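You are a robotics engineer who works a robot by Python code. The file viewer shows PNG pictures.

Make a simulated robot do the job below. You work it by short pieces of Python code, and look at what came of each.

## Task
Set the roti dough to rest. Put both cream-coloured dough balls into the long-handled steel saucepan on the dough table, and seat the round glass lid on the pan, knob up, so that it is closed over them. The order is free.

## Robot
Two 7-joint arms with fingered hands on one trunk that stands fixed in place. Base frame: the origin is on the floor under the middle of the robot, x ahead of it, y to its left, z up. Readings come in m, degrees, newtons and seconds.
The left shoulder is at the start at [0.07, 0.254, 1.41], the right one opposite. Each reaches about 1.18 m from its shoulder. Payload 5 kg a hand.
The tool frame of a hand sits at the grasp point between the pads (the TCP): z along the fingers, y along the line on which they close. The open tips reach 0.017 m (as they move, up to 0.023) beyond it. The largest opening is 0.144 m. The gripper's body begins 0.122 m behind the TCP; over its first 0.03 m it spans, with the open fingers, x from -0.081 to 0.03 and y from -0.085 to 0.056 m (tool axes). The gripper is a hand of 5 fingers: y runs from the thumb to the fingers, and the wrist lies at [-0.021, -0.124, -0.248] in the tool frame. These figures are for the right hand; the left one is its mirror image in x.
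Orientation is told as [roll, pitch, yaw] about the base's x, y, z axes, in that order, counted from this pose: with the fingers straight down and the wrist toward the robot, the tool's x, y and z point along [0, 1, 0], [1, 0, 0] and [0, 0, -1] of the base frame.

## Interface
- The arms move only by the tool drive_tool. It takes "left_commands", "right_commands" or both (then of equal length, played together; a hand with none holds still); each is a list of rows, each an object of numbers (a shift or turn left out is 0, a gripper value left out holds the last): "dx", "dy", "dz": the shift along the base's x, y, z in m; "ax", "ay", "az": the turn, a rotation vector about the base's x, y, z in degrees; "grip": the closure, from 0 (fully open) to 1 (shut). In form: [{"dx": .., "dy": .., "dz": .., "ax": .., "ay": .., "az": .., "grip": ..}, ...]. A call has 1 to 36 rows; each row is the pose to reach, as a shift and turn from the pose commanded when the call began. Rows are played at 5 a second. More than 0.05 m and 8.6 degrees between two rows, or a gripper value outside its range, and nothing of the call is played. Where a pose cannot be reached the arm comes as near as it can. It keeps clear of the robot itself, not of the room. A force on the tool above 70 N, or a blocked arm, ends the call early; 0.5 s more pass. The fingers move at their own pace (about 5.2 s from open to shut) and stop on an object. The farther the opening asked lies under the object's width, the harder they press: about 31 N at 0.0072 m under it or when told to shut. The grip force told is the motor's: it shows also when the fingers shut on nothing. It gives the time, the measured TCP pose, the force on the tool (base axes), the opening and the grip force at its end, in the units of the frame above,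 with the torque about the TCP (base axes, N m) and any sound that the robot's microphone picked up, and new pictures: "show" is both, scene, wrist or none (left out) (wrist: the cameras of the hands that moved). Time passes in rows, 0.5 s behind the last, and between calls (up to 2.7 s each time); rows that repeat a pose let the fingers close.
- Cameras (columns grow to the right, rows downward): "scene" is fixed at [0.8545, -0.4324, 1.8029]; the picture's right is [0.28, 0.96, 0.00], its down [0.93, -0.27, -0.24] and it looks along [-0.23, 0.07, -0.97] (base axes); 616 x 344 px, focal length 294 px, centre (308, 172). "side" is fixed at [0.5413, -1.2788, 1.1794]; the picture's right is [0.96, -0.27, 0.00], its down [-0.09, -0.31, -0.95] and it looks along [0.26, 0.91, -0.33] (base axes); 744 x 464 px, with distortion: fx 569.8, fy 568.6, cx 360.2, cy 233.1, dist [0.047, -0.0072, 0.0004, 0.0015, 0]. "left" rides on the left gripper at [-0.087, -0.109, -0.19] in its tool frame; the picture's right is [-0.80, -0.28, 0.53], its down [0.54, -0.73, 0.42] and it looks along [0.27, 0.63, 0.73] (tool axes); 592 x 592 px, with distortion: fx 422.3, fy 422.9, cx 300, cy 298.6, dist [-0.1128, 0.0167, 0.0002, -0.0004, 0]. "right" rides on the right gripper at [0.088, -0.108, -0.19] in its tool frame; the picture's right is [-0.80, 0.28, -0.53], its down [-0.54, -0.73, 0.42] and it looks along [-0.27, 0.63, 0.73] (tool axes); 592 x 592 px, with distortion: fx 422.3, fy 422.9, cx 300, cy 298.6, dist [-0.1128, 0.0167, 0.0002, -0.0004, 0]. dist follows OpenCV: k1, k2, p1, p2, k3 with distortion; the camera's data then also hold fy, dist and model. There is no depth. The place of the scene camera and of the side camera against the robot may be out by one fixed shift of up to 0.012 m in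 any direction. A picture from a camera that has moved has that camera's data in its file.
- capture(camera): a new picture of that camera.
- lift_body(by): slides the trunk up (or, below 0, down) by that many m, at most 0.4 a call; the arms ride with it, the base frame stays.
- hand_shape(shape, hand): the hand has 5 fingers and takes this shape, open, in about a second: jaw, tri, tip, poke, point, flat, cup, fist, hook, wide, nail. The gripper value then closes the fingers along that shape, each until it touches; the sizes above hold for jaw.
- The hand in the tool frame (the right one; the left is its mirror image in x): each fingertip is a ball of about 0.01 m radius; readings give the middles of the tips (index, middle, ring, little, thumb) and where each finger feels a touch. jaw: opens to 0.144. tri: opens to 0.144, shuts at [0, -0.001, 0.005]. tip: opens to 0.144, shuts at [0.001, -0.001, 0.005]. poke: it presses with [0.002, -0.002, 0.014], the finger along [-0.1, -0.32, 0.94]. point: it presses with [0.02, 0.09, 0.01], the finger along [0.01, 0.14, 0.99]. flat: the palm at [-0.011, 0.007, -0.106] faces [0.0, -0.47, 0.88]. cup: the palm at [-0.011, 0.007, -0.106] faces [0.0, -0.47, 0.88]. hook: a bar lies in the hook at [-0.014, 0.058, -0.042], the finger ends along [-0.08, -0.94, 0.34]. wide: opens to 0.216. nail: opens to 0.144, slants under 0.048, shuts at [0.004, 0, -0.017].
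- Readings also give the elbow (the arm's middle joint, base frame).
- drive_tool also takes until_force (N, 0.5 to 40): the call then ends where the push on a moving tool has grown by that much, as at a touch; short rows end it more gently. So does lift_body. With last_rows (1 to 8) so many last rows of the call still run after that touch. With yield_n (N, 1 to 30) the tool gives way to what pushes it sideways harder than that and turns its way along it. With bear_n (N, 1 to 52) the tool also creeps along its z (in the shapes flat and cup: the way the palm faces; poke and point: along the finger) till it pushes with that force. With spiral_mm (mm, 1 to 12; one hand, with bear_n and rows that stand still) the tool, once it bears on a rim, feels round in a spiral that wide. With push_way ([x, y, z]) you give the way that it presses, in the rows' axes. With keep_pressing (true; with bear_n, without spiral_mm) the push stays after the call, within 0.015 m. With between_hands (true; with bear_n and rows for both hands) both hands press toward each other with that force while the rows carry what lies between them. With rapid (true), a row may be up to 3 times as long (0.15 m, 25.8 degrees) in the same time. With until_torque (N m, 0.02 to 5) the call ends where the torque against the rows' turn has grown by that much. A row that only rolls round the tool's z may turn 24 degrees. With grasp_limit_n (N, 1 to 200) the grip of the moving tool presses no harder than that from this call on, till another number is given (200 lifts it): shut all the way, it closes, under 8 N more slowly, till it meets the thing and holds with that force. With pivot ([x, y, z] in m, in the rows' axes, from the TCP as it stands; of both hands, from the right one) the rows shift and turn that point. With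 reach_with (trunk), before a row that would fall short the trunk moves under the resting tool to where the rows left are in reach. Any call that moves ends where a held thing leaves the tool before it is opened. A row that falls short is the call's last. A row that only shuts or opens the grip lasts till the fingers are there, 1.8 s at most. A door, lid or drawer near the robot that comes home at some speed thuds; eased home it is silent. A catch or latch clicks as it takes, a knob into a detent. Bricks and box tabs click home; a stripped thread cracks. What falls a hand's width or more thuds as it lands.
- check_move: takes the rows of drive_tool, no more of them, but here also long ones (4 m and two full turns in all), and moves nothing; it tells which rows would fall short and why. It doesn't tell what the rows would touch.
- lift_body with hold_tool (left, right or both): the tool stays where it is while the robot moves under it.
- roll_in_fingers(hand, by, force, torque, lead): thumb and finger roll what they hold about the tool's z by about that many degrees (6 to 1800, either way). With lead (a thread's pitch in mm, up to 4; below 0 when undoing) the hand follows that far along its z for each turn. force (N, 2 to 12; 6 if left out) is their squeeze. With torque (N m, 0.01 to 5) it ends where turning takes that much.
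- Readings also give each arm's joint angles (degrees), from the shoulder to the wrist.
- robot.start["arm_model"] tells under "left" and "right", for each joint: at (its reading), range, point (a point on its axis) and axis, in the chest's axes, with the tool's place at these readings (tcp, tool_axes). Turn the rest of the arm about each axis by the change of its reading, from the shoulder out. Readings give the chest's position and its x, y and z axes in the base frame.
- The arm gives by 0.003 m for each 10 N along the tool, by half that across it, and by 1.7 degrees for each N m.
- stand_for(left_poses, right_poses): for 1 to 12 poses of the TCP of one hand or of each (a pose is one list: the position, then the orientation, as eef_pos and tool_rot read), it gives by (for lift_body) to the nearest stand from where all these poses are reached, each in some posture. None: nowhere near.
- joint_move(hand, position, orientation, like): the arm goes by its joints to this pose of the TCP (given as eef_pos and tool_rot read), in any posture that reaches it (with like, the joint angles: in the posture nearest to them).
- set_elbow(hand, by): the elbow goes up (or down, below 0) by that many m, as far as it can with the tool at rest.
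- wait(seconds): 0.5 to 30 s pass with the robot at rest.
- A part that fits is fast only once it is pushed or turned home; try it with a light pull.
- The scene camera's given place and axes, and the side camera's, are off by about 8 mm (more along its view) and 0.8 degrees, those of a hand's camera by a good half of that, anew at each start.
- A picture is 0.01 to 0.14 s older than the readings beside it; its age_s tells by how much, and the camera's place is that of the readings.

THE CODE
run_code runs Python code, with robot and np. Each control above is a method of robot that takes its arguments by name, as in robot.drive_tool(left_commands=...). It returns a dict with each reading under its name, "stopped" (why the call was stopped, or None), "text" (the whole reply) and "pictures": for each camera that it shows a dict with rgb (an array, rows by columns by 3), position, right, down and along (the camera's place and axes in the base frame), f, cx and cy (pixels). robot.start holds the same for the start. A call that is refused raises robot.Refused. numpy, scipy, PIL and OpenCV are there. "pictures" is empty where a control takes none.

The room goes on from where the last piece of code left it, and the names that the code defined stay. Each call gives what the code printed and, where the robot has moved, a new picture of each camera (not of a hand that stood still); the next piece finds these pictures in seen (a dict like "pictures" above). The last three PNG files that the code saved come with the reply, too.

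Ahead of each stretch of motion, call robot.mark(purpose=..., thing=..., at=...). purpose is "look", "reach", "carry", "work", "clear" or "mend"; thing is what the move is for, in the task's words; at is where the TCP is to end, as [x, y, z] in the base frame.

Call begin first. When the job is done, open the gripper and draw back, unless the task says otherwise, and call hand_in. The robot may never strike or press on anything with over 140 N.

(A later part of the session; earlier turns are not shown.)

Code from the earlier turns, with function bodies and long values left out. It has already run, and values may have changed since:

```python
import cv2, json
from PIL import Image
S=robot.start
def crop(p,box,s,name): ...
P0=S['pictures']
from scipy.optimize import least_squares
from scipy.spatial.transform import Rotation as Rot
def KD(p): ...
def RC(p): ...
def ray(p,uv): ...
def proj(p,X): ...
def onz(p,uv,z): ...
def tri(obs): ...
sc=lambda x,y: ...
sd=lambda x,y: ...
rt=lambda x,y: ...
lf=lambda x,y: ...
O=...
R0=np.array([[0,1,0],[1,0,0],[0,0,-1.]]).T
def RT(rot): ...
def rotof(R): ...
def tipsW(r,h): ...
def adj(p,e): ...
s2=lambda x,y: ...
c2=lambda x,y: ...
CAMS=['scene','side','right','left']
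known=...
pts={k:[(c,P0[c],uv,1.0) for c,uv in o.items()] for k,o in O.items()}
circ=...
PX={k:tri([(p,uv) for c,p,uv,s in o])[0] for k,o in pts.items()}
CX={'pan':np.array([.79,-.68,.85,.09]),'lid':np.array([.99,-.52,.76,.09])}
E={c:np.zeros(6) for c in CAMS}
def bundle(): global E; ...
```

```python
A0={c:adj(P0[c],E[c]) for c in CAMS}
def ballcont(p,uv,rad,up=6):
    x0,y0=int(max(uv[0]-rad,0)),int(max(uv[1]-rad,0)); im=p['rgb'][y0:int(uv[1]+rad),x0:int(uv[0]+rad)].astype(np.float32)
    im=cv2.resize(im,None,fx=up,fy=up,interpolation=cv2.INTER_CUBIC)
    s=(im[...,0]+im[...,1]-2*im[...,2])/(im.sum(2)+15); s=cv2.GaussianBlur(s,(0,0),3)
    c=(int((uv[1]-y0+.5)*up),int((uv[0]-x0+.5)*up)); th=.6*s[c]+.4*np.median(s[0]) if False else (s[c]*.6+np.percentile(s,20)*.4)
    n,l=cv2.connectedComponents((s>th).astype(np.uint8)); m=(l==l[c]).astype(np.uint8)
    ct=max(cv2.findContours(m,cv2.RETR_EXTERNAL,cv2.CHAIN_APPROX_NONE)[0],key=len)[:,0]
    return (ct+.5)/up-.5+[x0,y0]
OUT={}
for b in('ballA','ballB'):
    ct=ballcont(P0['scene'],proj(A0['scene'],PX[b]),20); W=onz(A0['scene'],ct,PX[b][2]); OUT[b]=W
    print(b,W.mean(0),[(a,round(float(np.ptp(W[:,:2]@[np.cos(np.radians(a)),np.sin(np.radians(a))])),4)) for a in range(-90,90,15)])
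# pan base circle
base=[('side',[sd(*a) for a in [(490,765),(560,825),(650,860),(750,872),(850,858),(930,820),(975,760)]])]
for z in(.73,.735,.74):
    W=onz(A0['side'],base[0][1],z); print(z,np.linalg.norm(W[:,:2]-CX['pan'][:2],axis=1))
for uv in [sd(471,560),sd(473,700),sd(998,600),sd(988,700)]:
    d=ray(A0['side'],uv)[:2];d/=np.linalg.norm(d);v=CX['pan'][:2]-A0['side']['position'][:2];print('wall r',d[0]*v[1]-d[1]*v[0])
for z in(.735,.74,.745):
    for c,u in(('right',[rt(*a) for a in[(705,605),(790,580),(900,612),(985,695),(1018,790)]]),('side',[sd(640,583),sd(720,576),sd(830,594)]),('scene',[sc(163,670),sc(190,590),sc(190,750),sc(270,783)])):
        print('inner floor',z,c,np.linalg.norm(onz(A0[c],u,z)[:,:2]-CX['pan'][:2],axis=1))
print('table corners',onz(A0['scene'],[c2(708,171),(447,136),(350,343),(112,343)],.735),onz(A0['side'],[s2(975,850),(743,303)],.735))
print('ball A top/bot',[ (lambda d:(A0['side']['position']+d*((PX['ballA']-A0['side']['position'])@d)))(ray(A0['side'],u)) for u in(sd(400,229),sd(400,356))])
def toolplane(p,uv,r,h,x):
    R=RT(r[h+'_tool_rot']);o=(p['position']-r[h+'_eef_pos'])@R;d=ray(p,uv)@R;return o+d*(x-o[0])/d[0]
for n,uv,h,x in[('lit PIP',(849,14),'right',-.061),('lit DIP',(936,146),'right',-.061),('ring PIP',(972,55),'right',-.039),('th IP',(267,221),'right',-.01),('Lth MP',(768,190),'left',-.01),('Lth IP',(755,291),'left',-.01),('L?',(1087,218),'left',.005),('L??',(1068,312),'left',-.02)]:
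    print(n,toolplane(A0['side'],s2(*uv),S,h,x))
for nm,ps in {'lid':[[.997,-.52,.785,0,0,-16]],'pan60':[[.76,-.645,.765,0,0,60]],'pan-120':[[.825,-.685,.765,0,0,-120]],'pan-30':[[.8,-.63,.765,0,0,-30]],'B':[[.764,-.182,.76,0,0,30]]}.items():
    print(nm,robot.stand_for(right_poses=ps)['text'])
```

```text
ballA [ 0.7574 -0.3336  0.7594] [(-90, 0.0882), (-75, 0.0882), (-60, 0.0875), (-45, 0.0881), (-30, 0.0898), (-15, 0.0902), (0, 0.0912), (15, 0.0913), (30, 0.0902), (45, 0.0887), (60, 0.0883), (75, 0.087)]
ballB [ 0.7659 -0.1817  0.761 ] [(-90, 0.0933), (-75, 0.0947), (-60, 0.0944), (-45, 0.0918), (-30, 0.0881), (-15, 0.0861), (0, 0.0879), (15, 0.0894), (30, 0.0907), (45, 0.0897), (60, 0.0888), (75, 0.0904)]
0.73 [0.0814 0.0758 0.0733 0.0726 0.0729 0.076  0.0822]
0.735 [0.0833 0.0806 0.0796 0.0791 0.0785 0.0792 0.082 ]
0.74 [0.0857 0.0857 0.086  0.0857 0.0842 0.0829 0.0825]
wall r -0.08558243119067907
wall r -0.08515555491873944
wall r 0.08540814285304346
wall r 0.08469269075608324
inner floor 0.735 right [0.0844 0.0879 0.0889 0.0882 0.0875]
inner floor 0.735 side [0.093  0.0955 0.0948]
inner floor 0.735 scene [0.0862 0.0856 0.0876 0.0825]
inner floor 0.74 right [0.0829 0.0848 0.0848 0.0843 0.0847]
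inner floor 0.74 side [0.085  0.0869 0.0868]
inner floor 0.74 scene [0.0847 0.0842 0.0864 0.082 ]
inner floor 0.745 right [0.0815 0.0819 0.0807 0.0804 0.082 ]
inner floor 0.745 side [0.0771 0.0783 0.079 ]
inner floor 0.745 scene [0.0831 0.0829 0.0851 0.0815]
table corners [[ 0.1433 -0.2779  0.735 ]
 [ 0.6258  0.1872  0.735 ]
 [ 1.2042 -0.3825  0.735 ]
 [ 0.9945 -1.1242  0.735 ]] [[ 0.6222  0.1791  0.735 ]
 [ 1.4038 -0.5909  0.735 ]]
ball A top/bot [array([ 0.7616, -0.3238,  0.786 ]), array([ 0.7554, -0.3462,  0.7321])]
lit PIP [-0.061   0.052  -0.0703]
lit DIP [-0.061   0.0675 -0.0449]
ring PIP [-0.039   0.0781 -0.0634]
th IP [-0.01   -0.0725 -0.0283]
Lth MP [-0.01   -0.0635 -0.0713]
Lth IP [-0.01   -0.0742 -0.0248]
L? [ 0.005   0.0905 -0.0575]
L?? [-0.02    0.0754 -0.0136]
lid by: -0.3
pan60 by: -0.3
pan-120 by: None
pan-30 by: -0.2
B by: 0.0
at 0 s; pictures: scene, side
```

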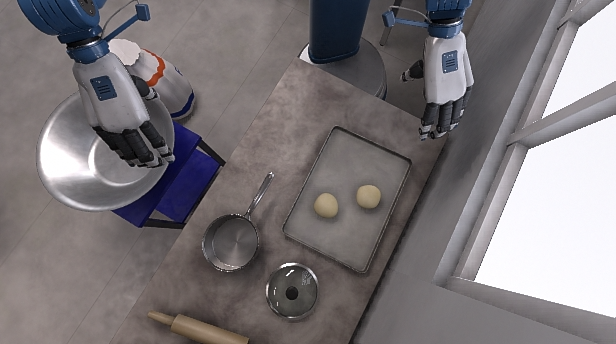

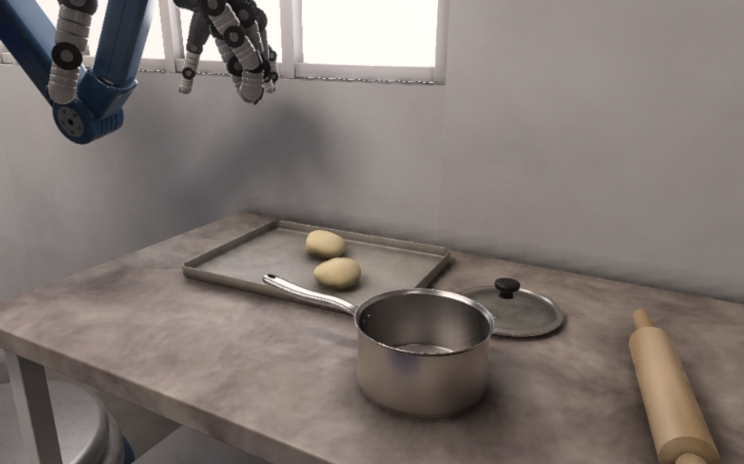

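```python
AM=S['arm_model']
def fk(h,q,chest=None,ax=None):
    m=AM[h]; R=np.eye(3); t=np.zeros(3); J=[]
    for i in range(7):
        p=np.array(m['point'][i]);a=np.array(m['axis'][i]);a=a/np.linalg.norm(a)
        J.append(R@p+t)
        Ri=cv2.Rodrigues(a*np.radians(q[i]-m['at'][i]))[0]
        t=R@(p-Ri@p)+t; R=R@Ri
    C=np.array(S['chest axes'] if ax is None else ax).T; c=np.array(S['chest position'] if chest is None else chest)
    return C@(R@np.array(m['tcp'])+t)+c, C@R@np.array(m['tool_axes']).T, np.array(J)@C.T+c
def ik(h,pos,R,q0,dz):
    rg=np.array(AM[h]['range']); ch=np.array(S['chest position'])+[0,0,dz]; q0=np.clip(q0,rg[:,0]+.5,rg[:,1]-.5)
    def f(q):
        p,Rq,_=fk(h,q,ch); return np.r_[(p-pos)*1000,np.degrees(cv2.Rodrigues(Rq@R.T)[0].ravel())*3,(q-q0)*.01]
    s=least_squares(f,q0,bounds=(rg[:,0],rg[:,1])); return s.x,np.linalg.norm(s.fun[:6]),fk(h,s.x,ch)[2]
print(fk('right',S['right_joint angles']))
q0=np.array([40,30,20,60,60,-60,0.])
for dz in(-.2,-.3):
  for nm,pos,yaws in(('pan',[.79,-.665,.77],(-120,-100,-80,-60,-30,0,30,60,80,100)),('lid',[.997,-.52,.785],(-40,-20,0)),('B',[.764,-.182,.76],(-45,-15,15,60)),('A',[.755,-.333,.76],(-60,-30,0,60))):
    for yw in yaws:
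        q,e,J=ik('right',np.array(pos),RT([0,-10,yw]),q0,dz); print(dz,nm,yw,q.round(0),round(e,1),J[3].round(2))
```

```text
(array([ 0.5001, -0.6915,  1.1351]), array([[ 0.0003,  1.    ,  0.0027],
       [ 1.    , -0.0003, -0.0042],
       [-0.0042,  0.0027, -1.    ]]), array([[ 0.0703, -0.1713,  1.411 ],
       [ 0.0703, -0.2534,  1.411 ],
       [ 0.0368, -0.3712,  1.3425],
       [-0.011 , -0.6609,  1.193 ],
       [ 0.1156, -0.6995,  1.246 ],
       [ 0.3751, -0.7118,  1.3831],
       [ 0.4084, -0.7119,  1.3392]]))
-0.2 pan -120 [  52.   25.  -16.   47.  -18. -112.  101.] 0.0 [ 0.43 -0.44  0.97]
-0.2 pan -100 [  41.   27.  -10.   65.  -22. -105.   84.] 0.0 [ 0.37 -0.46  0.92]
-0.2 pan -80 [ 33.  27.  -3.  77. -20. -94.  67.] 0.0 [ 0.32 -0.46  0.88]
-0.2 pan -60 [ 26.  27.   5.  85. -13. -82.  47.] 0.0 [ 0.28 -0.47  0.85]
-0.2 pan -30 [ 20.  30.  12.  88.  12. -69.  17.] 0.0 [ 0.24 -0.5   0.85]
-0.2 pan 0 [ 20.  40.   9.  80.  47. -62. -16.] 0.0 [ 0.22 -0.56  0.89]
-0.2 pan 30 [ 31.  41.  10.  62.  67. -76. -57.] 0.0 [ 0.28 -0.56  0.93]
-0.2 pan 60 [ 55.  39.   6.  26.  63. -94. -96.] 0.0 [ 0.39 -0.55  1.04]
-0.2 pan 80 [  68.   38.   -5.    9.   60.  -97. -117.] 21.2 [ 0.42 -0.54  1.1 ]
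-0.2 pan 100 [  70.   38.  -23.    9.   67. -102. -132.] 42.7 [ 0.44 -0.53  1.11]
-0.2 lid -40 [ 49.  19. -10.  55.  -9. -65.  41.] 0.0 [ 0.43 -0.4   0.95]
-0.2 lid -20 [ 47.  22.  -7.  57.   9. -58.  15.] 0.0 [ 0.41 -0.42  0.94]
-0.2 lid 0 [ 48.  24.  -5.  52.  30. -56. -14.] 0.0 [ 0.41 -0.44  0.95]
-0.2 B -45 [  24.    4.  -26.  100.  -31. -100.   58.] 0.0 [ 0.29 -0.27  0.8 ]
-0.2 B -15 [ 18.   7. -18. 109. -13. -83.  32.] 0.0 [ 0.24 -0.3   0.78]
-0.2 B 15 [ 18.  17. -16. 108.  18. -73.   7.] 0.0 [ 0.24 -0.38  0.8 ]
-0.2 B 60 [ 27.  22. -14.  92.  60. -78. -42.] 0.0 [ 0.3  -0.42  0.84]
-0.2 A -60 [  23.   10.  -16.  101.  -30. -103.   62.] 0.0 [ 0.28 -0.33  0.8 ]
-0.2 A -30 [ 16.  12.  -8. 109. -14. -85.  35.] 0.0 [ 0.23 -0.35  0.78]
-0.2 A 0 [ 13.  22.  -4. 110.  16. -74.  11.] 0.0 [ 0.21 -0.43  0.8 ]
-0.2 A 60 [ 26.  32.  -7.  87.  72. -81. -52.] 0.0 [ 0.27 -0.5   0.87]
-0.3 pan -120 [  54.   19.    2.   54.  -41. -115.   86.] 0.0 [ 0.45 -0.41  0.88]
-0.3 pan -100 [  46.   28.  -10.   70.  -22. -112.   77.] 0.0 [ 0.39 -0.47  0.85]
-0.3 pan -80 [  38.   29.   -3.   82.  -18. -102.   61.] 0.0 [ 0.35 -0.48  0.81]
-0.3 pan -60 [ 31.  34.  -0.  90.  -6. -92.  48.] 0.0 [ 0.3  -0.51  0.8 ]
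-0.3 pan -30 [ 25.  39.   7.  92.  18. -77.  22.] 0.0 [ 0.25 -0.55  0.8 ]
-0.3 pan 0 [ 25.  41.  12.  85.  45. -73. -13.] 0.0 [ 0.25 -0.57  0.81]
-0.3 pan 30 [ 35.  44.   9.  67.  68. -82. -49.] 0.0 [ 0.29 -0.58  0.86]
-0.3 pan 60 [  56.   42.    4.   38.   67. -101.  -85.] 0.0 [ 0.38 -0.57  0.94]
-0.3 pan 80 [  75.   39.   -3.    9.   55. -105. -113.] 11.9 [ 0.43 -0.55  1.05]
-0.3 pan 100 [  77.   38.  -20.    9.   63. -110. -128.] 34.2 [ 0.44 -0.53  1.06]
-0.3 lid -40 [ 53.  21. -11.  61.  -6. -74.  38.] 0.0 [ 0.44 -0.41  0.88]
-0.3 lid -20 [ 51.  23.  -7.  63.  10. -68.  15.] 0.0 [ 0.43 -0.43  0.87]
-0.3 lid 0 [ 52.  25.  -4.  58.  28. -65. -11.] 0.0 [ 0.43 -0.45  0.88]
-0.3 B -45 [  32.    5.  -27.  105.  -27. -111.   54.] 0.0 [ 0.34 -0.28  0.73]
-0.3 B -15 [ 26.  11. -21. 114.  -8. -96.  33.] 0.0 [ 0.31 -0.33  0.71]
-0.3 B 15 [ 26.  20. -17. 113.  22. -84.  12.] 0.0 [ 0.3  -0.41  0.73]
-0.3 B 60 [ 35.  30. -21.  97.  68. -79. -31.] 0.0 [ 0.34 -0.48  0.8 ]
-0.3 A -60 [  30.   13.  -18.  106.  -27. -114.   57.] 0.0 [ 0.33 -0.35  0.73]
-0.3 A -30 [ 24.  17. -10. 115.  -9. -98.  36.] 0.0 [ 0.28 -0.38  0.71]
-0.3 A 0 [ 21.  26.  -6. 115.  21. -85.  16.] 0.0 [ 0.25 -0.46  0.73]
-0.3 A 60 [ 31.  33.  -5.  92.  72. -88. -44.] 0.0 [ 0.3  -0.51  0.79]
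at 0 s; pictures: none, as the robot has not moved
```

```python
def RO(yaw,pitch,roll):
    # pitch<0: fingers point forward; roll>0: wrist leans to the little-finger side (about the level closing line)
    return (Rot.from_euler('z',yaw,degrees=True)*Rot.from_euler('x',roll,degrees=True)*Rot.from_euler('y',pitch,degrees=True)).as_matrix()@R0
WR=np.array([-.021,-.124,-.248]);CAM=np.array([.088,-.108,-.19])
for dz in(-.12,-.16):
  q=np.array(S['right_joint angles'])
  for nm,pos,o in[('B',[.764,-.182,.76],(60,-8,15)),('B',[.764,-.182,.76],(-15,-8,15)),('pan',[.79,-.63,.77],(0,-8,15)),('pan',[.77,-.63,.77],(20,-8,15)),('pan',[.8,-.63,.77],(-25,-8,15)),('A',[.755,-.333,.76],(30,-8,-20)),('pan2',[.79,-.70,.78],(0,-8,-20)),('lid',[.997,-.52,.785],(-20,0,0)),('lid',[.997,-.52,.785],(-20,-8,0)),('lidpan',[.79,-.665,.87],(-20,0,0))]:
    R=RO(*o);q,e,J=ik('right',np.array(pos),R,q,dz); print(dz,nm,o,q.round(0),round(e,1),'elbow',J[3].round(2),'wrist',(pos+R@WR).round(2),'cam',(pos+R@CAM).round(2))
```

```text
-0.12 B (60, -8, 15) [ 30.  14.  -6.  74.  60. -86. -48.] 0.0 elbow [ 0.33 -0.36  0.91] wrist [ 0.75 -0.36  0.98] cam [ 0.66 -0.28  0.95]
-0.12 B (-15, -8, 15) [ 10. -17.  11. 104.  -8. -65.   6.] 0.0 elbow [ 0.19 -0.12  0.86] wrist [ 0.59 -0.22  0.98] cam [ 0.65 -0.11  0.95]
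-0.12 pan (0, -8, 15) [ 29.  20.  35.  68.  36. -75. -35.] 0.0 elbow [ 0.3  -0.43  0.93] wrist [ 0.63 -0.71  0.99] cam [ 0.66 -0.59  0.96]
-0.12 pan (20, -8, 15) [ 30.  32.  21.  56.  58. -79. -49.] 0.0 elbow [ 0.29 -0.51  0.97] wrist [ 0.65 -0.76  0.99] cam [ 0.63 -0.64  0.96]
-0.12 pan (-25, -8, 15) [ 24.  14.  33.  79.  19. -64.  -6.] 0.0 elbow [ 0.28 -0.39  0.89] wrist [ 0.62 -0.64  0.99] cam [ 0.7  -0.54  0.96]
-0.12 A (30, -8, -20) [  9.  10.   5. 103.  21. -66. -41.] 0.0 elbow [ 0.18 -0.34  0.84] wrist [ 0.59 -0.36  0.98] cam [ 0.57 -0.28  0.89]
-0.12 pan2 (0, -8, -20) [ 20.  26.  18.  78.  20. -58. -31.] 0.0 elbow [ 0.24 -0.47  0.91] wrist [ 0.63 -0.64  1.  ] cam [ 0.66 -0.56  0.91]
-0.12 lid (-20, 0, 0) [ 54.  15.   7.  36.  -0. -55.   5.] 0.0 elbow [ 0.46 -0.38  1.06] wrist [ 0.87 -0.5   1.03] cam [ 0.93 -0.4   0.98]
-0.12 lid (-20, -8, 0) [ 47.  13.  10.  48.  -2. -51.   5.] 0.0 elbow [ 0.43 -0.37  1.01] wrist [ 0.84 -0.49  1.01] cam [ 0.9  -0.39  0.96]
-0.12 lidpan (-20, 0, 0) [ 31.  23.  23.  81.  12. -82.  -8.] 0.0 elbow [ 0.32 -0.45  0.94] wrist [ 0.67 -0.64  1.12] cam [ 0.72 -0.55  1.06]
-0.16 B (60, -8, 15) [ 31.  15.  -7.  78.  61. -89. -44.] 0.0 elbow [ 0.33 -0.37  0.88] wrist [ 0.75 -0.36  0.98] cam [ 0.66 -0.28  0.95]
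-0.16 B (-15, -8, 15) [ 11. -12.   6. 107.  -7. -71.  12.] 0.0 elbow [ 0.2  -0.16  0.81] wrist [ 0.59 -0.22  0.98] cam [ 0.65 -0.11  0.95]
-0.16 pan (0, -8, 15) [ 29.  22.  32.  72.  38. -77. -30.] 0.0 elbow [ 0.3  -0.45  0.89] wrist [ 0.63 -0.71  0.99] cam [ 0.66 -0.59  0.96]
-0.16 pan (20, -8, 15) [ 31.  31.  24.  60.  55. -83. -46.] 0.0 elbow [ 0.3  -0.51  0.93] wrist [ 0.65 -0.76  0.99] cam [ 0.63 -0.64  0.96]
-0.16 pan (-25, -8, 15) [ 25.  15.  33.  83.  18. -69.  -5.] 0.0 elbow [ 0.29 -0.39  0.86] wrist [ 0.62 -0.64  0.99] cam [ 0.7  -0.54  0.96]
-0.16 A (30, -8, -20) [ 11.  11.   4. 107.  21. -71. -38.] 0.0 elbow [ 0.19 -0.35  0.81] wrist [ 0.59 -0.36  0.98] cam [ 0.57 -0.28  0.89]
-0.16 pan2 (0, -8, -20) [ 21.  27.  18.  82.  20. -62. -30.] 0.0 elbow [ 0.25 -0.48  0.88] wrist [ 0.63 -0.64  1.  ] cam [ 0.66 -0.56  0.91]
-0.16 lid (-20, 0, 0) [ 54.  14.   9.  41.  -1. -60.   4.] 0.0 elbow [ 0.46 -0.37  1.02] wrist [ 0.87 -0.5   1.03] cam [ 0.93 -0.4   0.98]
-0.16 lid (-20, -8, 0) [ 47.  12.  12.  52.  -3. -56.   4.] 0.0 elbow [ 0.43 -0.36  0.97] wrist [ 0.84 -0.49  1.01] cam [ 0.9  -0.39  0.96]
-0.16 lidpan (-20, 0, 0) [ 35.  21.  26.  82.   8. -86. -11.] 0.0 elbow [ 0.34 -0.44  0.92] wrist [ 0.67 -0.64  1.12] cam [ 0.72 -0.55  1.06]
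at 0 s; pictures: none, as the robot has not moved
```

```python
robot.mark(purpose='reach',thing='first dough ball',at=[.764,-.182,.762])
r=robot.hand_shape(shape='tri',hand='right')
r=robot.lift_body(by=-.11); print(r['text'])
ps=robot.capture(camera='side')['pictures']['side']; crop(ps,(0,0,330,300),4,'c1.png')
```

```text
clock: 2.9
left_eef_pos: [0.5978, -0.0656, 0.971]
left_tool_rot: [0.0, 0.2, 0.1]
left_wrist_force: [0.2, 0.6, 0.3]
left_moment: [0.0, 0.01, -0.02]
left_width: 0.1436
left_grip_force: 0.1
left_shape: jaw
left_fingertips: [[-0.0091, 0.0808, 0.0053], [0.0161, 0.0821, 0.0061], [0.0391, 0.083, -0.0001], [0.061, 0.0804, -0.0268], [0.0003, -0.083, 0.0031]]
left_joint angles: [25.3, -6.4, -39.0, 121.3, -13.6, -115.3, 31.9]
left_elbow: [0.2937, 0.1806, 0.8937]
right_eef_pos: [0.5021, -0.6956, 1.0211]
right_tool_rot: [0.0, 0.1, 0.0]
right_wrist_force: [0.0, -0.9, 0.1]
right_moment: [-0.02, 0.0, -0.01]
right_width: 0.1434
right_grip_force: 0.2
right_shape: tri
right_fingertips: [[0.0112, 0.0805, 0.0053], [-0.0116, 0.0818, 0.0066], [-0.0354, -0.0108, -0.0782], [-0.0506, -0.0124, -0.0862], [0.0001, -0.0833, 0.0027]]
right_joint angles: [-26.0, 57.1, 50.0, 113.8, 69.8, -80.9, -2.5]
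right_elbow: [-0.0079, -0.6614, 1.085]
trunk travel left (down, up): [-0.398, 0.542]
chest position: [0.0048, -0.0036, 1.2986]
chest axes: [[1.0, 0.0, -0.0031], [0.0, 1.0, 0.0032], [0.0031, -0.0032, 1.0]]
at 3 s; pictures: scene, right, left, side, c1.png
```

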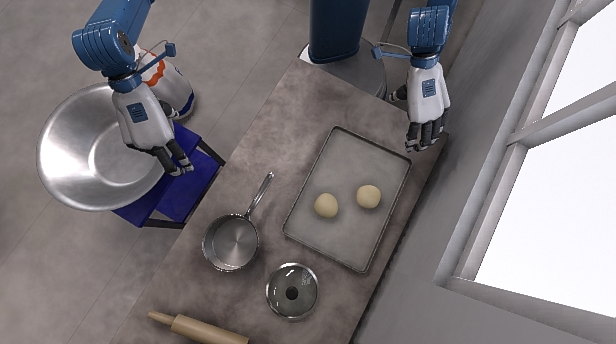

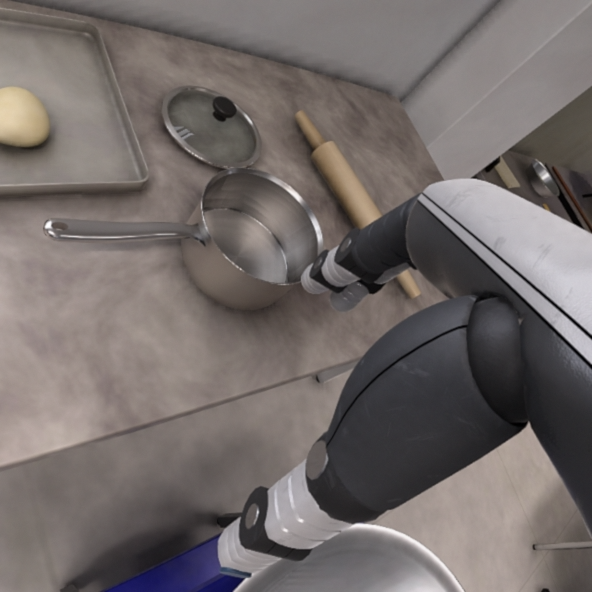

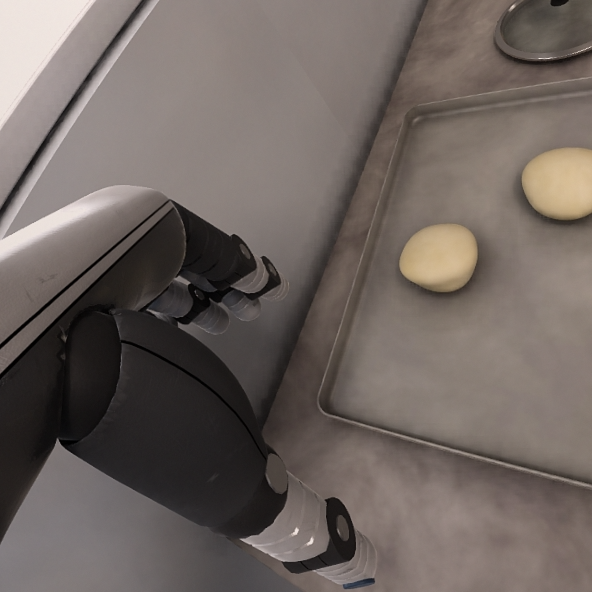

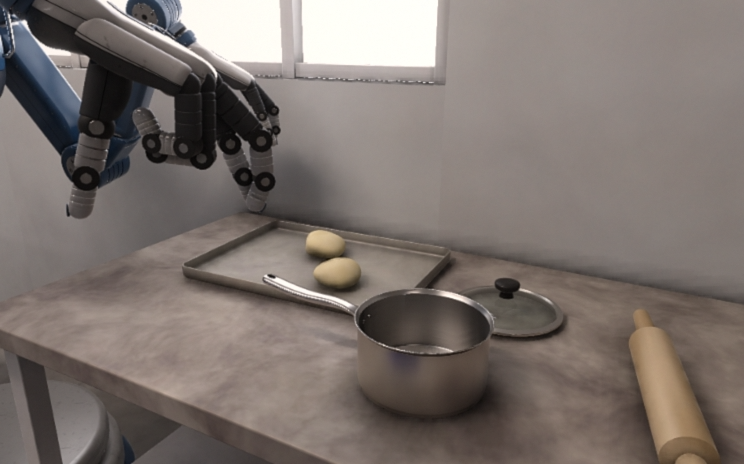

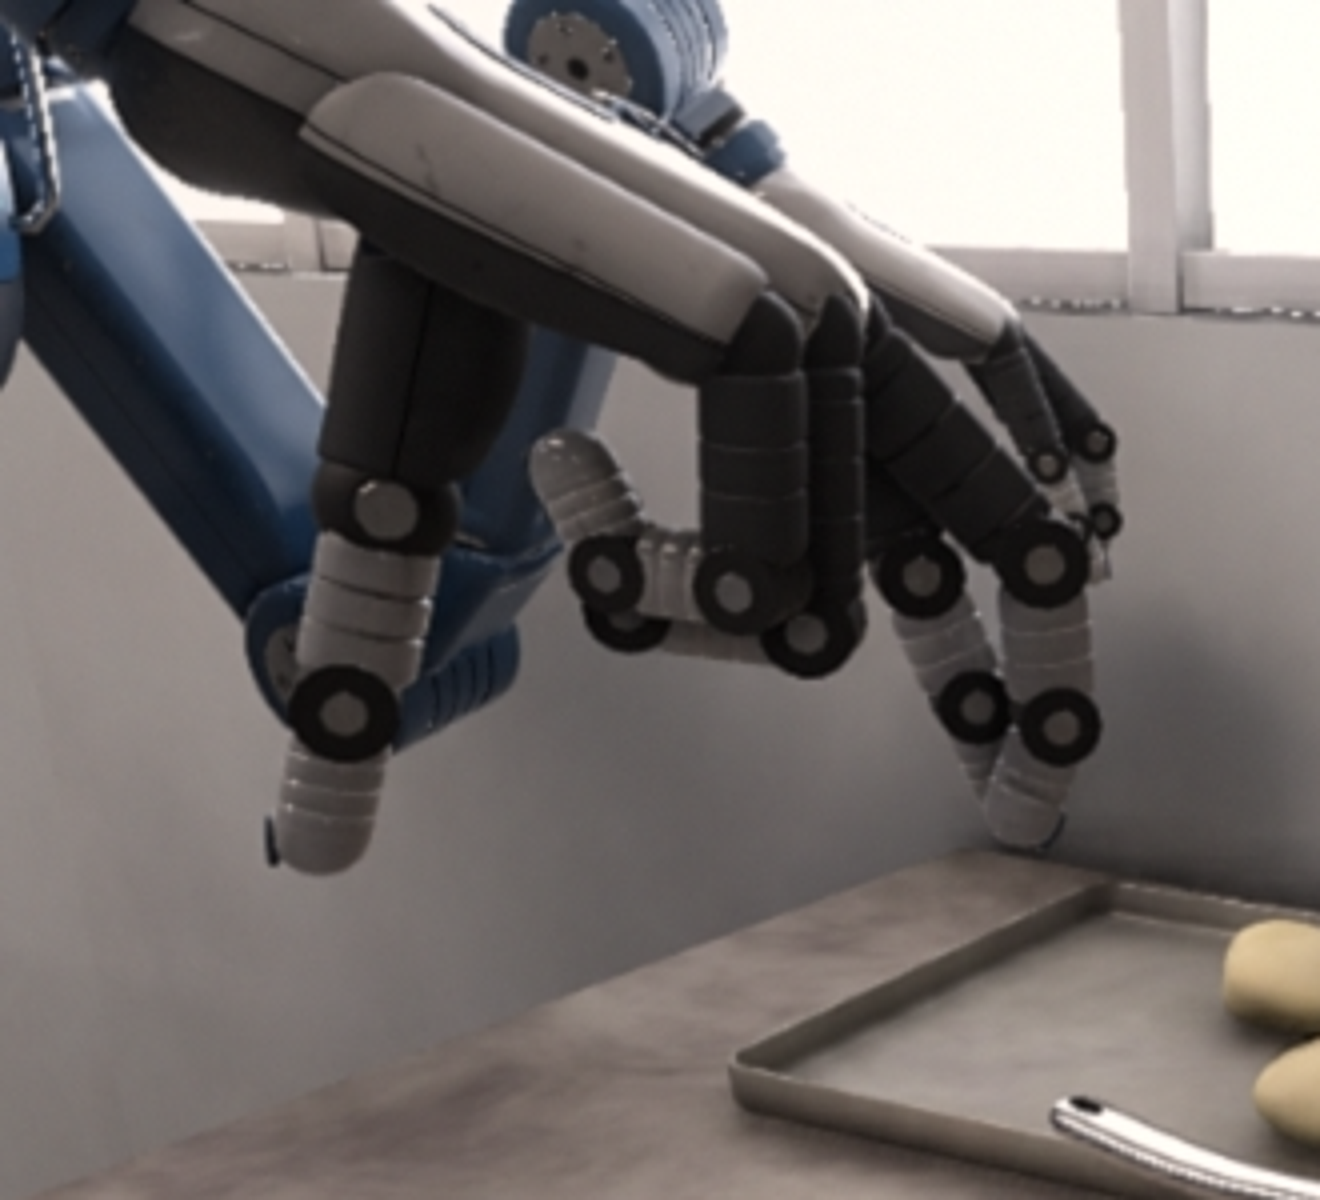

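```python
P1=dict(seen); r1=r
for n,uv,x in[('mid PIP',(1044,564),-.025),('mid DIP',(1062,727),-.023),('mid tip',(1023,808),-.0116),('idx PIP',(921,573),0),('idx DIP',(974,707),0.001),('ring PIP',(808,631),-.049),('ring DIP',(625,610),-.047),('lit PIP',(733,592),-.068),('lit DIP',(602,573),-.064),('th MP',(385,511),-.013),('th IP',(343,713),-.011),('th tip',(325,825),0),('midMCP',(835,340),-.015),('litMCP',(755,335),-.06),('palm',(690,380),-.08),('palm2',(305,135),-.082),('palm3',(370,235),-.07)]:
    print(n,toolplane(A0['side'],s2(*uv),r1,'right',x))
crop(P1['right'],(0,70,340,330),4,'c1.png'); crop(P1['left'],(310,0,592,430),3,'c2.png'); crop(P1['scene'],(90,20,470,200),4,'c3.png')
```

```text
mid PIP [-0.025   0.0891 -0.0581]
mid DIP [-0.023   0.0913 -0.0166]
mid tip [-0.0116  0.0813  0.007 ]
idx PIP [ 0.      0.0609 -0.0528]
idx DIP [ 0.001   0.0716 -0.0174]
ring PIP [-0.049   0.0325 -0.0494]
ring DIP [-0.047  -0.0063 -0.0558]
lit PIP [-0.068   0.0177 -0.0626]
lit DIP [-0.064  -0.0087 -0.0672]
th MP [-0.013  -0.0575 -0.0746]
th IP [-0.011  -0.0735 -0.0279]
th tip [ 0.     -0.0836  0.0019]
midMCP [-0.015   0.0449 -0.111 ]
litMCP [-0.06    0.0276 -0.1159]
palm [-0.08    0.0143 -0.1088]
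palm2 [-0.082  -0.0496 -0.1554]
palm3 [-0.07   -0.0429 -0.1369]
at 3 s; pictures: c1.png, c2.png, c3.png
```

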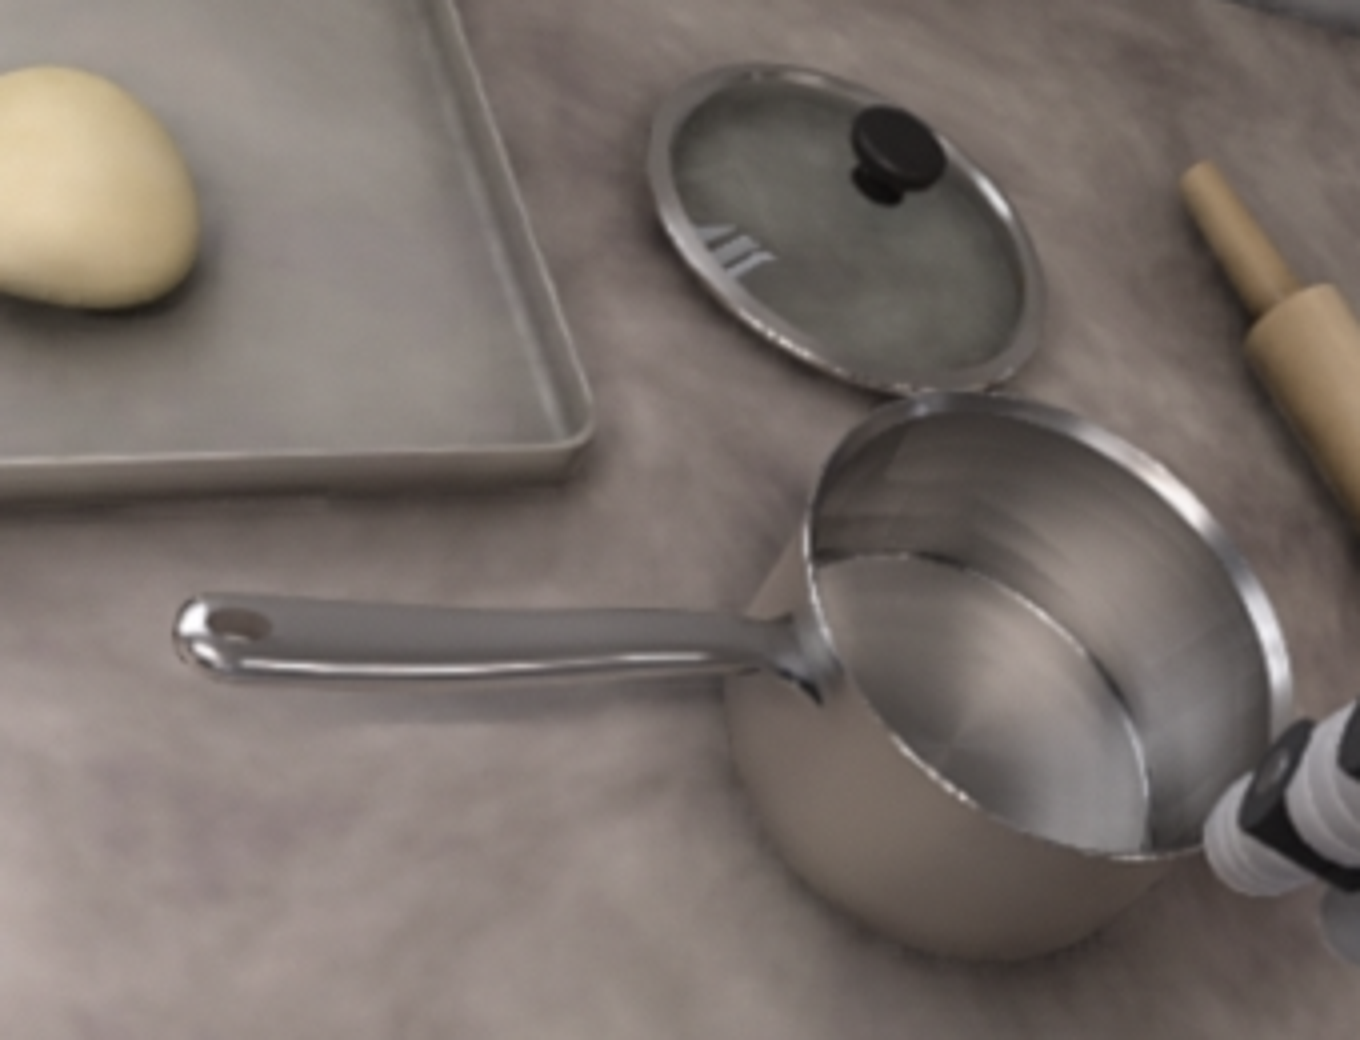

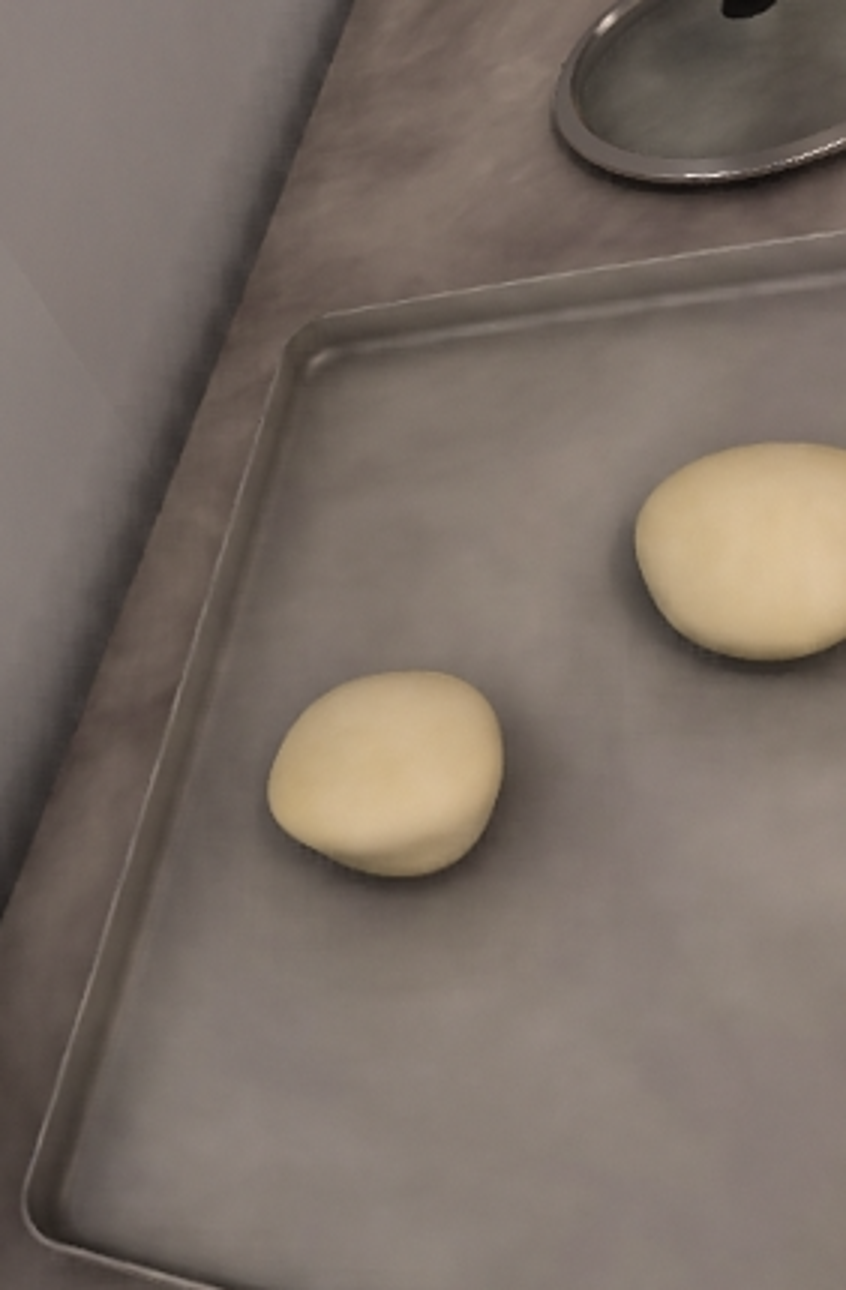

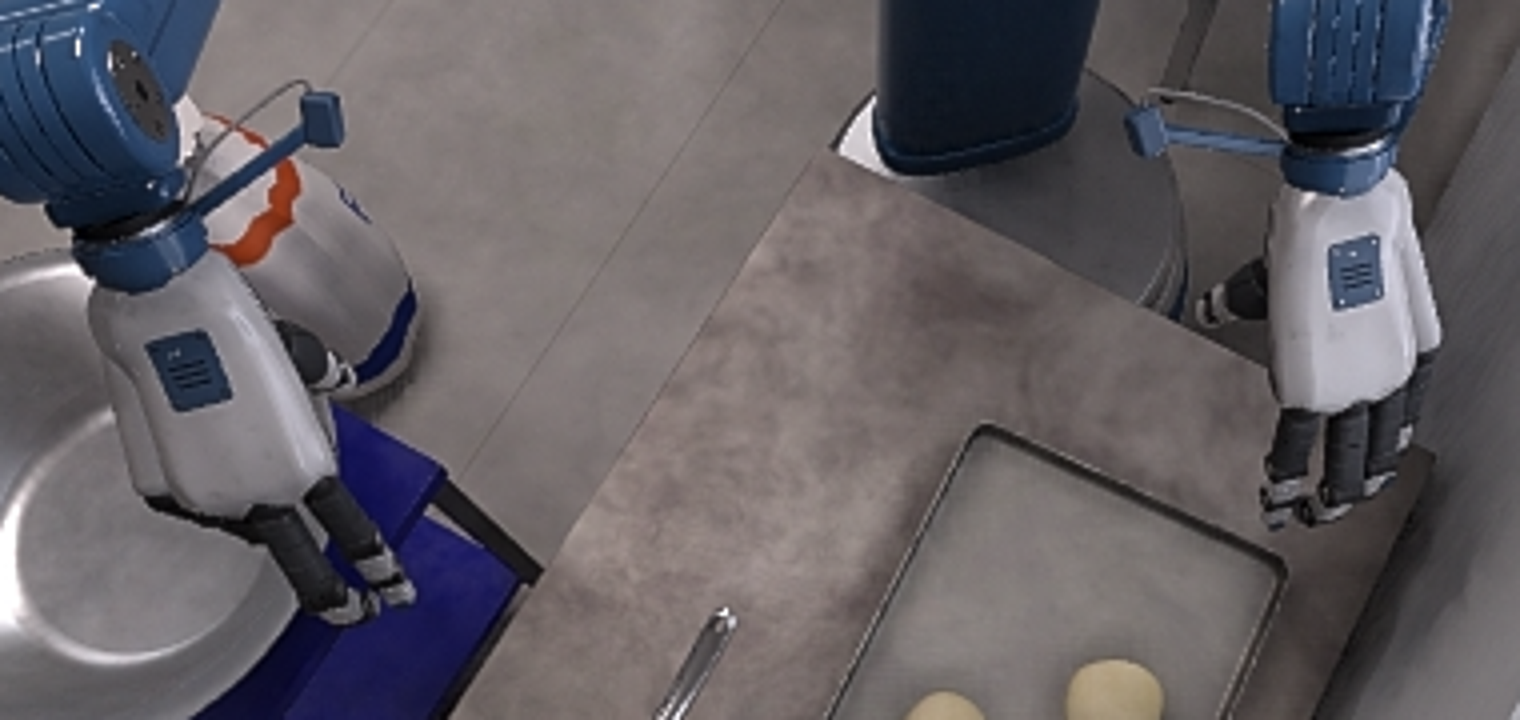

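```python
def cr(x0,y0,s): return lambda x,y:(x0+(x+.5)/s-.5,y0+(y+.5)/s-.5)
a=cr(0,70,4);b=cr(310,0,3);c=cr(90,20,4)
pts['knob'].append(('right',P1['right'],a(898,148),1));pts['hole'].append(('right',P1['right'],a(241,625),1));pts['tray1'].append(('right',P1['right'],a(588,437),1.5))
pts['ballB'].append(('left',P1['left'],b(386,773),1.5));pts['tray2'].append(('left',P1['left'],b(301,327),1.5));pts['tray3'].append(('left',P1['left'],b(29,1230),1.5))
known+=[('side',P0['side'],tipsW(r1,'right')[4],s2(325,825),1),('side',P0['side'],tipsW(r1,'right')[1],s2(1023,808),1),('scene',P0['scene'],tipsW(r1,'left')[4],c(1207,312),1.5),('scene',P0['scene'],tipsW(r1,'right')[0],c(400,592),1.5)]
circ['pan'].append(('right',P1['right'],[a(*u) for u in[(803,540),(822,465),(875,410),(965,391),(1080,418),(1190,490),(1260,580),(1291,680),(1130,861),(1030,835),(940,785),(860,705)]]))
circ['lid'].append(('right',P1['right'],[a(*u) for u in[(647,160),(675,92),(760,62),(850,83),(985,172),(1043,280),(1020,365),(850,382),(760,333),(680,245)]]))
import io,contextlib
def qb():
    global A0
    f=io.StringIO()
    with contextlib.redirect_stdout(f): bundle()
    L=f.getvalue().splitlines(); print('\n'.join(L[-(4+len(pts)+len(circ)):])); A0={c:adj(P0[c],E[c]) for c in CAMS}; return L
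L=qb()
sil={'ballB':[('scene',P0['scene'],[sc(*u) for u in[(882,435),(889,398),(910,379),(945,373),(980,382),(999,405),(1004,435),(993,467),(972,488),(940,492),(908,483),(889,463)]]),
('side',P0['side'],[sd(*u) for u in[(262,180),(268,145),(290,125),(325,120),(370,132),(410,155),(423,185),(410,215),(380,230),(330,233),(290,225),(268,207)]]),
('left',P0['left'],[lf(*u) for u in[(352,1135),(370,1075),(420,1025),(490,1004),(560,1008),(605,1045),(624,1110),(610,1185),(570,1232),(510,1243),(440,1225),(375,1185)]]),
('left',P1['left'],[b(*u) for u in[(267,790),(285,735),(335,688),(410,670),(465,680),(497,715),(503,770),(485,830),(450,866),(400,877),(340,862),(285,828)]])],
'ballA':[('scene',P0['scene'],[sc(*u) for u in[(670,478),(680,447),(705,421),(735,414),(765,425),(785,455),(791,495),(780,525),(750,540),(715,533),(682,510)]]),
('side',P0['side'],[sd(*u) for u in[(294,292),(310,262),(350,240),(400,228),(450,236),(477,262),(485,295),(470,330),(440,350),(395,356),(345,345),(310,322)]]),
('left',P1['left'],[b(*u) for u in[(635,540),(648,495),(700,457),(780,441),(835,446),(650,595),(700,643),(770,660),(835,647)]]),
('right',P1['right'],[a(*u) for u in[(10,70),(55,66),(110,83),(165,140),(198,210),(190,262),(150,300),(100,309),(20,298)]]),
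('right',P0['right'],[rt(*u) for u in[(10,188),(50,183),(100,202),(148,255),(167,315),(150,370),(100,397),(50,400),(10,393)]])]}
import itertools
MON=[m for m in itertools.product(range(5),repeat=3) if sum(m)<=4]
def basis(n): return np.stack([n[:,0]**i*n[:,1]**j*n[:,2]**k for i,j,k in MON],1)
ii=np.arange(3000)+.5; SP=np.c_[np.sqrt(1-(1-2*ii/3000)**2)*np.cos(ii*2.39996),np.sqrt(1-(1-2*ii/3000)**2)*np.sin(ii*2.39996),1-2*ii/3000]
SCL=np.array([.042,.042,.026]); BALL={}
def fitball(k):
    N=[];H=[]
    for cn,p,uv in sil[k]:
        pa=adj(p,E[cn]); uv=np.array(uv); c0=proj(pa,PX[k]); an=np.arctan2(*(uv-c0).T[::-1]); o=np.argsort(an); uv=uv[o];an=an[o]; d=ray(pa,uv)/SCL; d/=np.linalg.norm(d,axis=1)[:,None]; cp=(pa['position']-PX[k])/SCL
        for i in range(len(d)):
            j=(i+1)%len(d)
            if (an[j]-an[i-1])%(2*np.pi)>1.6: continue
            t1=d[j]-d[i];t0=d[i]-d[i-1];t=t1/(t1@t1)+t0/(t0@t0)
            n=np.cross(d[i],t);n/=np.linalg.norm(n);h=n@cp
            N.append(n*np.sign(h));H.append(abs(h))
    B=basis(np.array(N)); lam=np.array([[.01,.01,.1,.2,.3][sum(m)] for m in MON])
    w=np.linalg.lstsq(np.r_[B,np.diag(lam)],np.r_[np.array(H)-1,0*lam],rcond=None)[0]
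    h=1+basis(SP)@w; rr=1/np.max((SP@SP.T)/h[None],1); W=PX[k]+SP*rr[:,None]*SCL; BALL[k]=W
    print(k,W.min(0),W.max(0))
    for an in range(-90,90,15):
        u=np.array([np.cos(np.radians(an)),np.sin(np.radians(an)),0]);s=W@u;print(an,round(np.ptp(s),4),W[s<s.min()+.0007].mean(0),W[s>s.max()-.0007].mean(0))
fitball('ballB');fitball('ballA')
```

```text
scene [0.0012 0.0015 0.0129] [ 0.6865 -0.1225  0.4931]
side [-0.0031  0.0027 -0.0024] [0.2602 0.3895 0.1011]
right [-0.0011  0.0011 -0.0005] [ 0.1095 -0.0087  0.2153]
left [ 0.002  -0.0034  0.0004] [ 0.0008 -0.5308 -0.2975]
ballA [ 0.7548 -0.3339  0.7606] [0.0023 0.004  0.0032]
ballB [ 0.764  -0.1834  0.7624] [0.0022 0.0025 0.0029]
knob [ 0.9953 -0.5205  0.7908] [0.0026 0.0022 0.0024]
hole [ 0.6173 -0.4929  0.837 ] [0.0016 0.0021 0.002 ]
tray1 [ 0.7979 -0.5055  0.7599] [0.0026 0.0022 0.0027]
tray2 [ 1.0031 -0.2788  0.7606] [0.0029 0.0026 0.0026]
tray3 [0.6845 0.0115 0.7599] [0.0023 0.0033 0.0027]
tray4 [ 0.4781 -0.2178  0.7601] [0.0027 0.0042 0.0027]
pan [ 0.7915 -0.6658  0.8298  0.0896] [0.0016 0.0017 0.0016 0.0004]
lid [ 0.9968 -0.5209  0.7455  0.0904] [0.0024 0.0021 0.0023 0.0005]
ballB [ 0.7214 -0.2263  0.7349] [ 0.8081 -0.1421  0.7875]
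-90 0.0843 [ 0.7656 -0.1424  0.7747] [ 0.7659 -0.226   0.765 ]
-75 0.0844 [ 0.7535 -0.144   0.7758] [ 0.7751 -0.2248  0.7644]
-60 0.0845 [ 0.7422 -0.1486  0.7748] [ 0.7848 -0.2208  0.7624]
-45 0.0846 [ 0.7336 -0.1552  0.7709] [ 0.7935 -0.214   0.7605]
-30 0.0849 [ 0.7269 -0.164   0.7666] [ 0.8009 -0.2044  0.7589]
-15 0.0858 [ 0.723  -0.1736  0.7626] [ 0.8061 -0.1921  0.7584]
0 0.0867 [ 0.7217 -0.1832  0.7604] [ 0.8077 -0.1803  0.7574]
15 0.0872 [ 0.7231 -0.1932  0.7594] [ 0.8067 -0.1712  0.7585]
30 0.0869 [ 0.7272 -0.2031  0.7607] [ 0.8032 -0.1623  0.7608]
45 0.086 [ 0.7345 -0.2126  0.7626] [ 0.7976 -0.1549  0.7638]
60 0.085 [ 0.7441 -0.2199  0.7645] [ 0.789  -0.1485  0.7676]
75 0.0844 [ 0.7555 -0.2246  0.7656] [ 0.7777 -0.1439  0.7716]
ballA [ 0.7111 -0.3775  0.7349] [ 0.8007 -0.2933  0.7858]
-90 0.0842 [ 0.7546 -0.2937  0.7619] [ 0.7567 -0.3772  0.7576]
-75 0.0847 [ 0.7406 -0.2954  0.7617] [ 0.7634 -0.3763  0.7576]
-60 0.0852 [ 0.7292 -0.2999  0.7608] [ 0.7729 -0.3722  0.758 ]
-45 0.0858 [ 0.7216 -0.3055  0.7605] [ 0.7834 -0.3639  0.7584]
-30 0.0868 [ 0.7155 -0.3132  0.7603] [ 0.7928 -0.3517  0.7585]
-15 0.0883 [ 0.7124 -0.3213  0.7605] [ 0.7986 -0.338   0.7581]
0 0.0896 [ 0.7114 -0.3302  0.7604] [ 0.8003 -0.3271  0.7585]
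15 0.0897 [ 0.713  -0.3406  0.7603] [ 0.7996 -0.3197  0.7588]
30 0.0886 [ 0.7181 -0.3524  0.76  ] [ 0.7971 -0.3136  0.76  ]
45 0.0867 [ 0.7264 -0.3633  0.759 ] [ 0.7923 -0.3077  0.7612]
60 0.0849 [ 0.7368 -0.3714  0.7587] [ 0.783  -0.3009  0.7619]
75 0.0841 [ 0.7475 -0.376   0.758 ] [ 0.7702 -0.2958  0.7622]
at 3 s; pictures: none, as the robot has not moved
```

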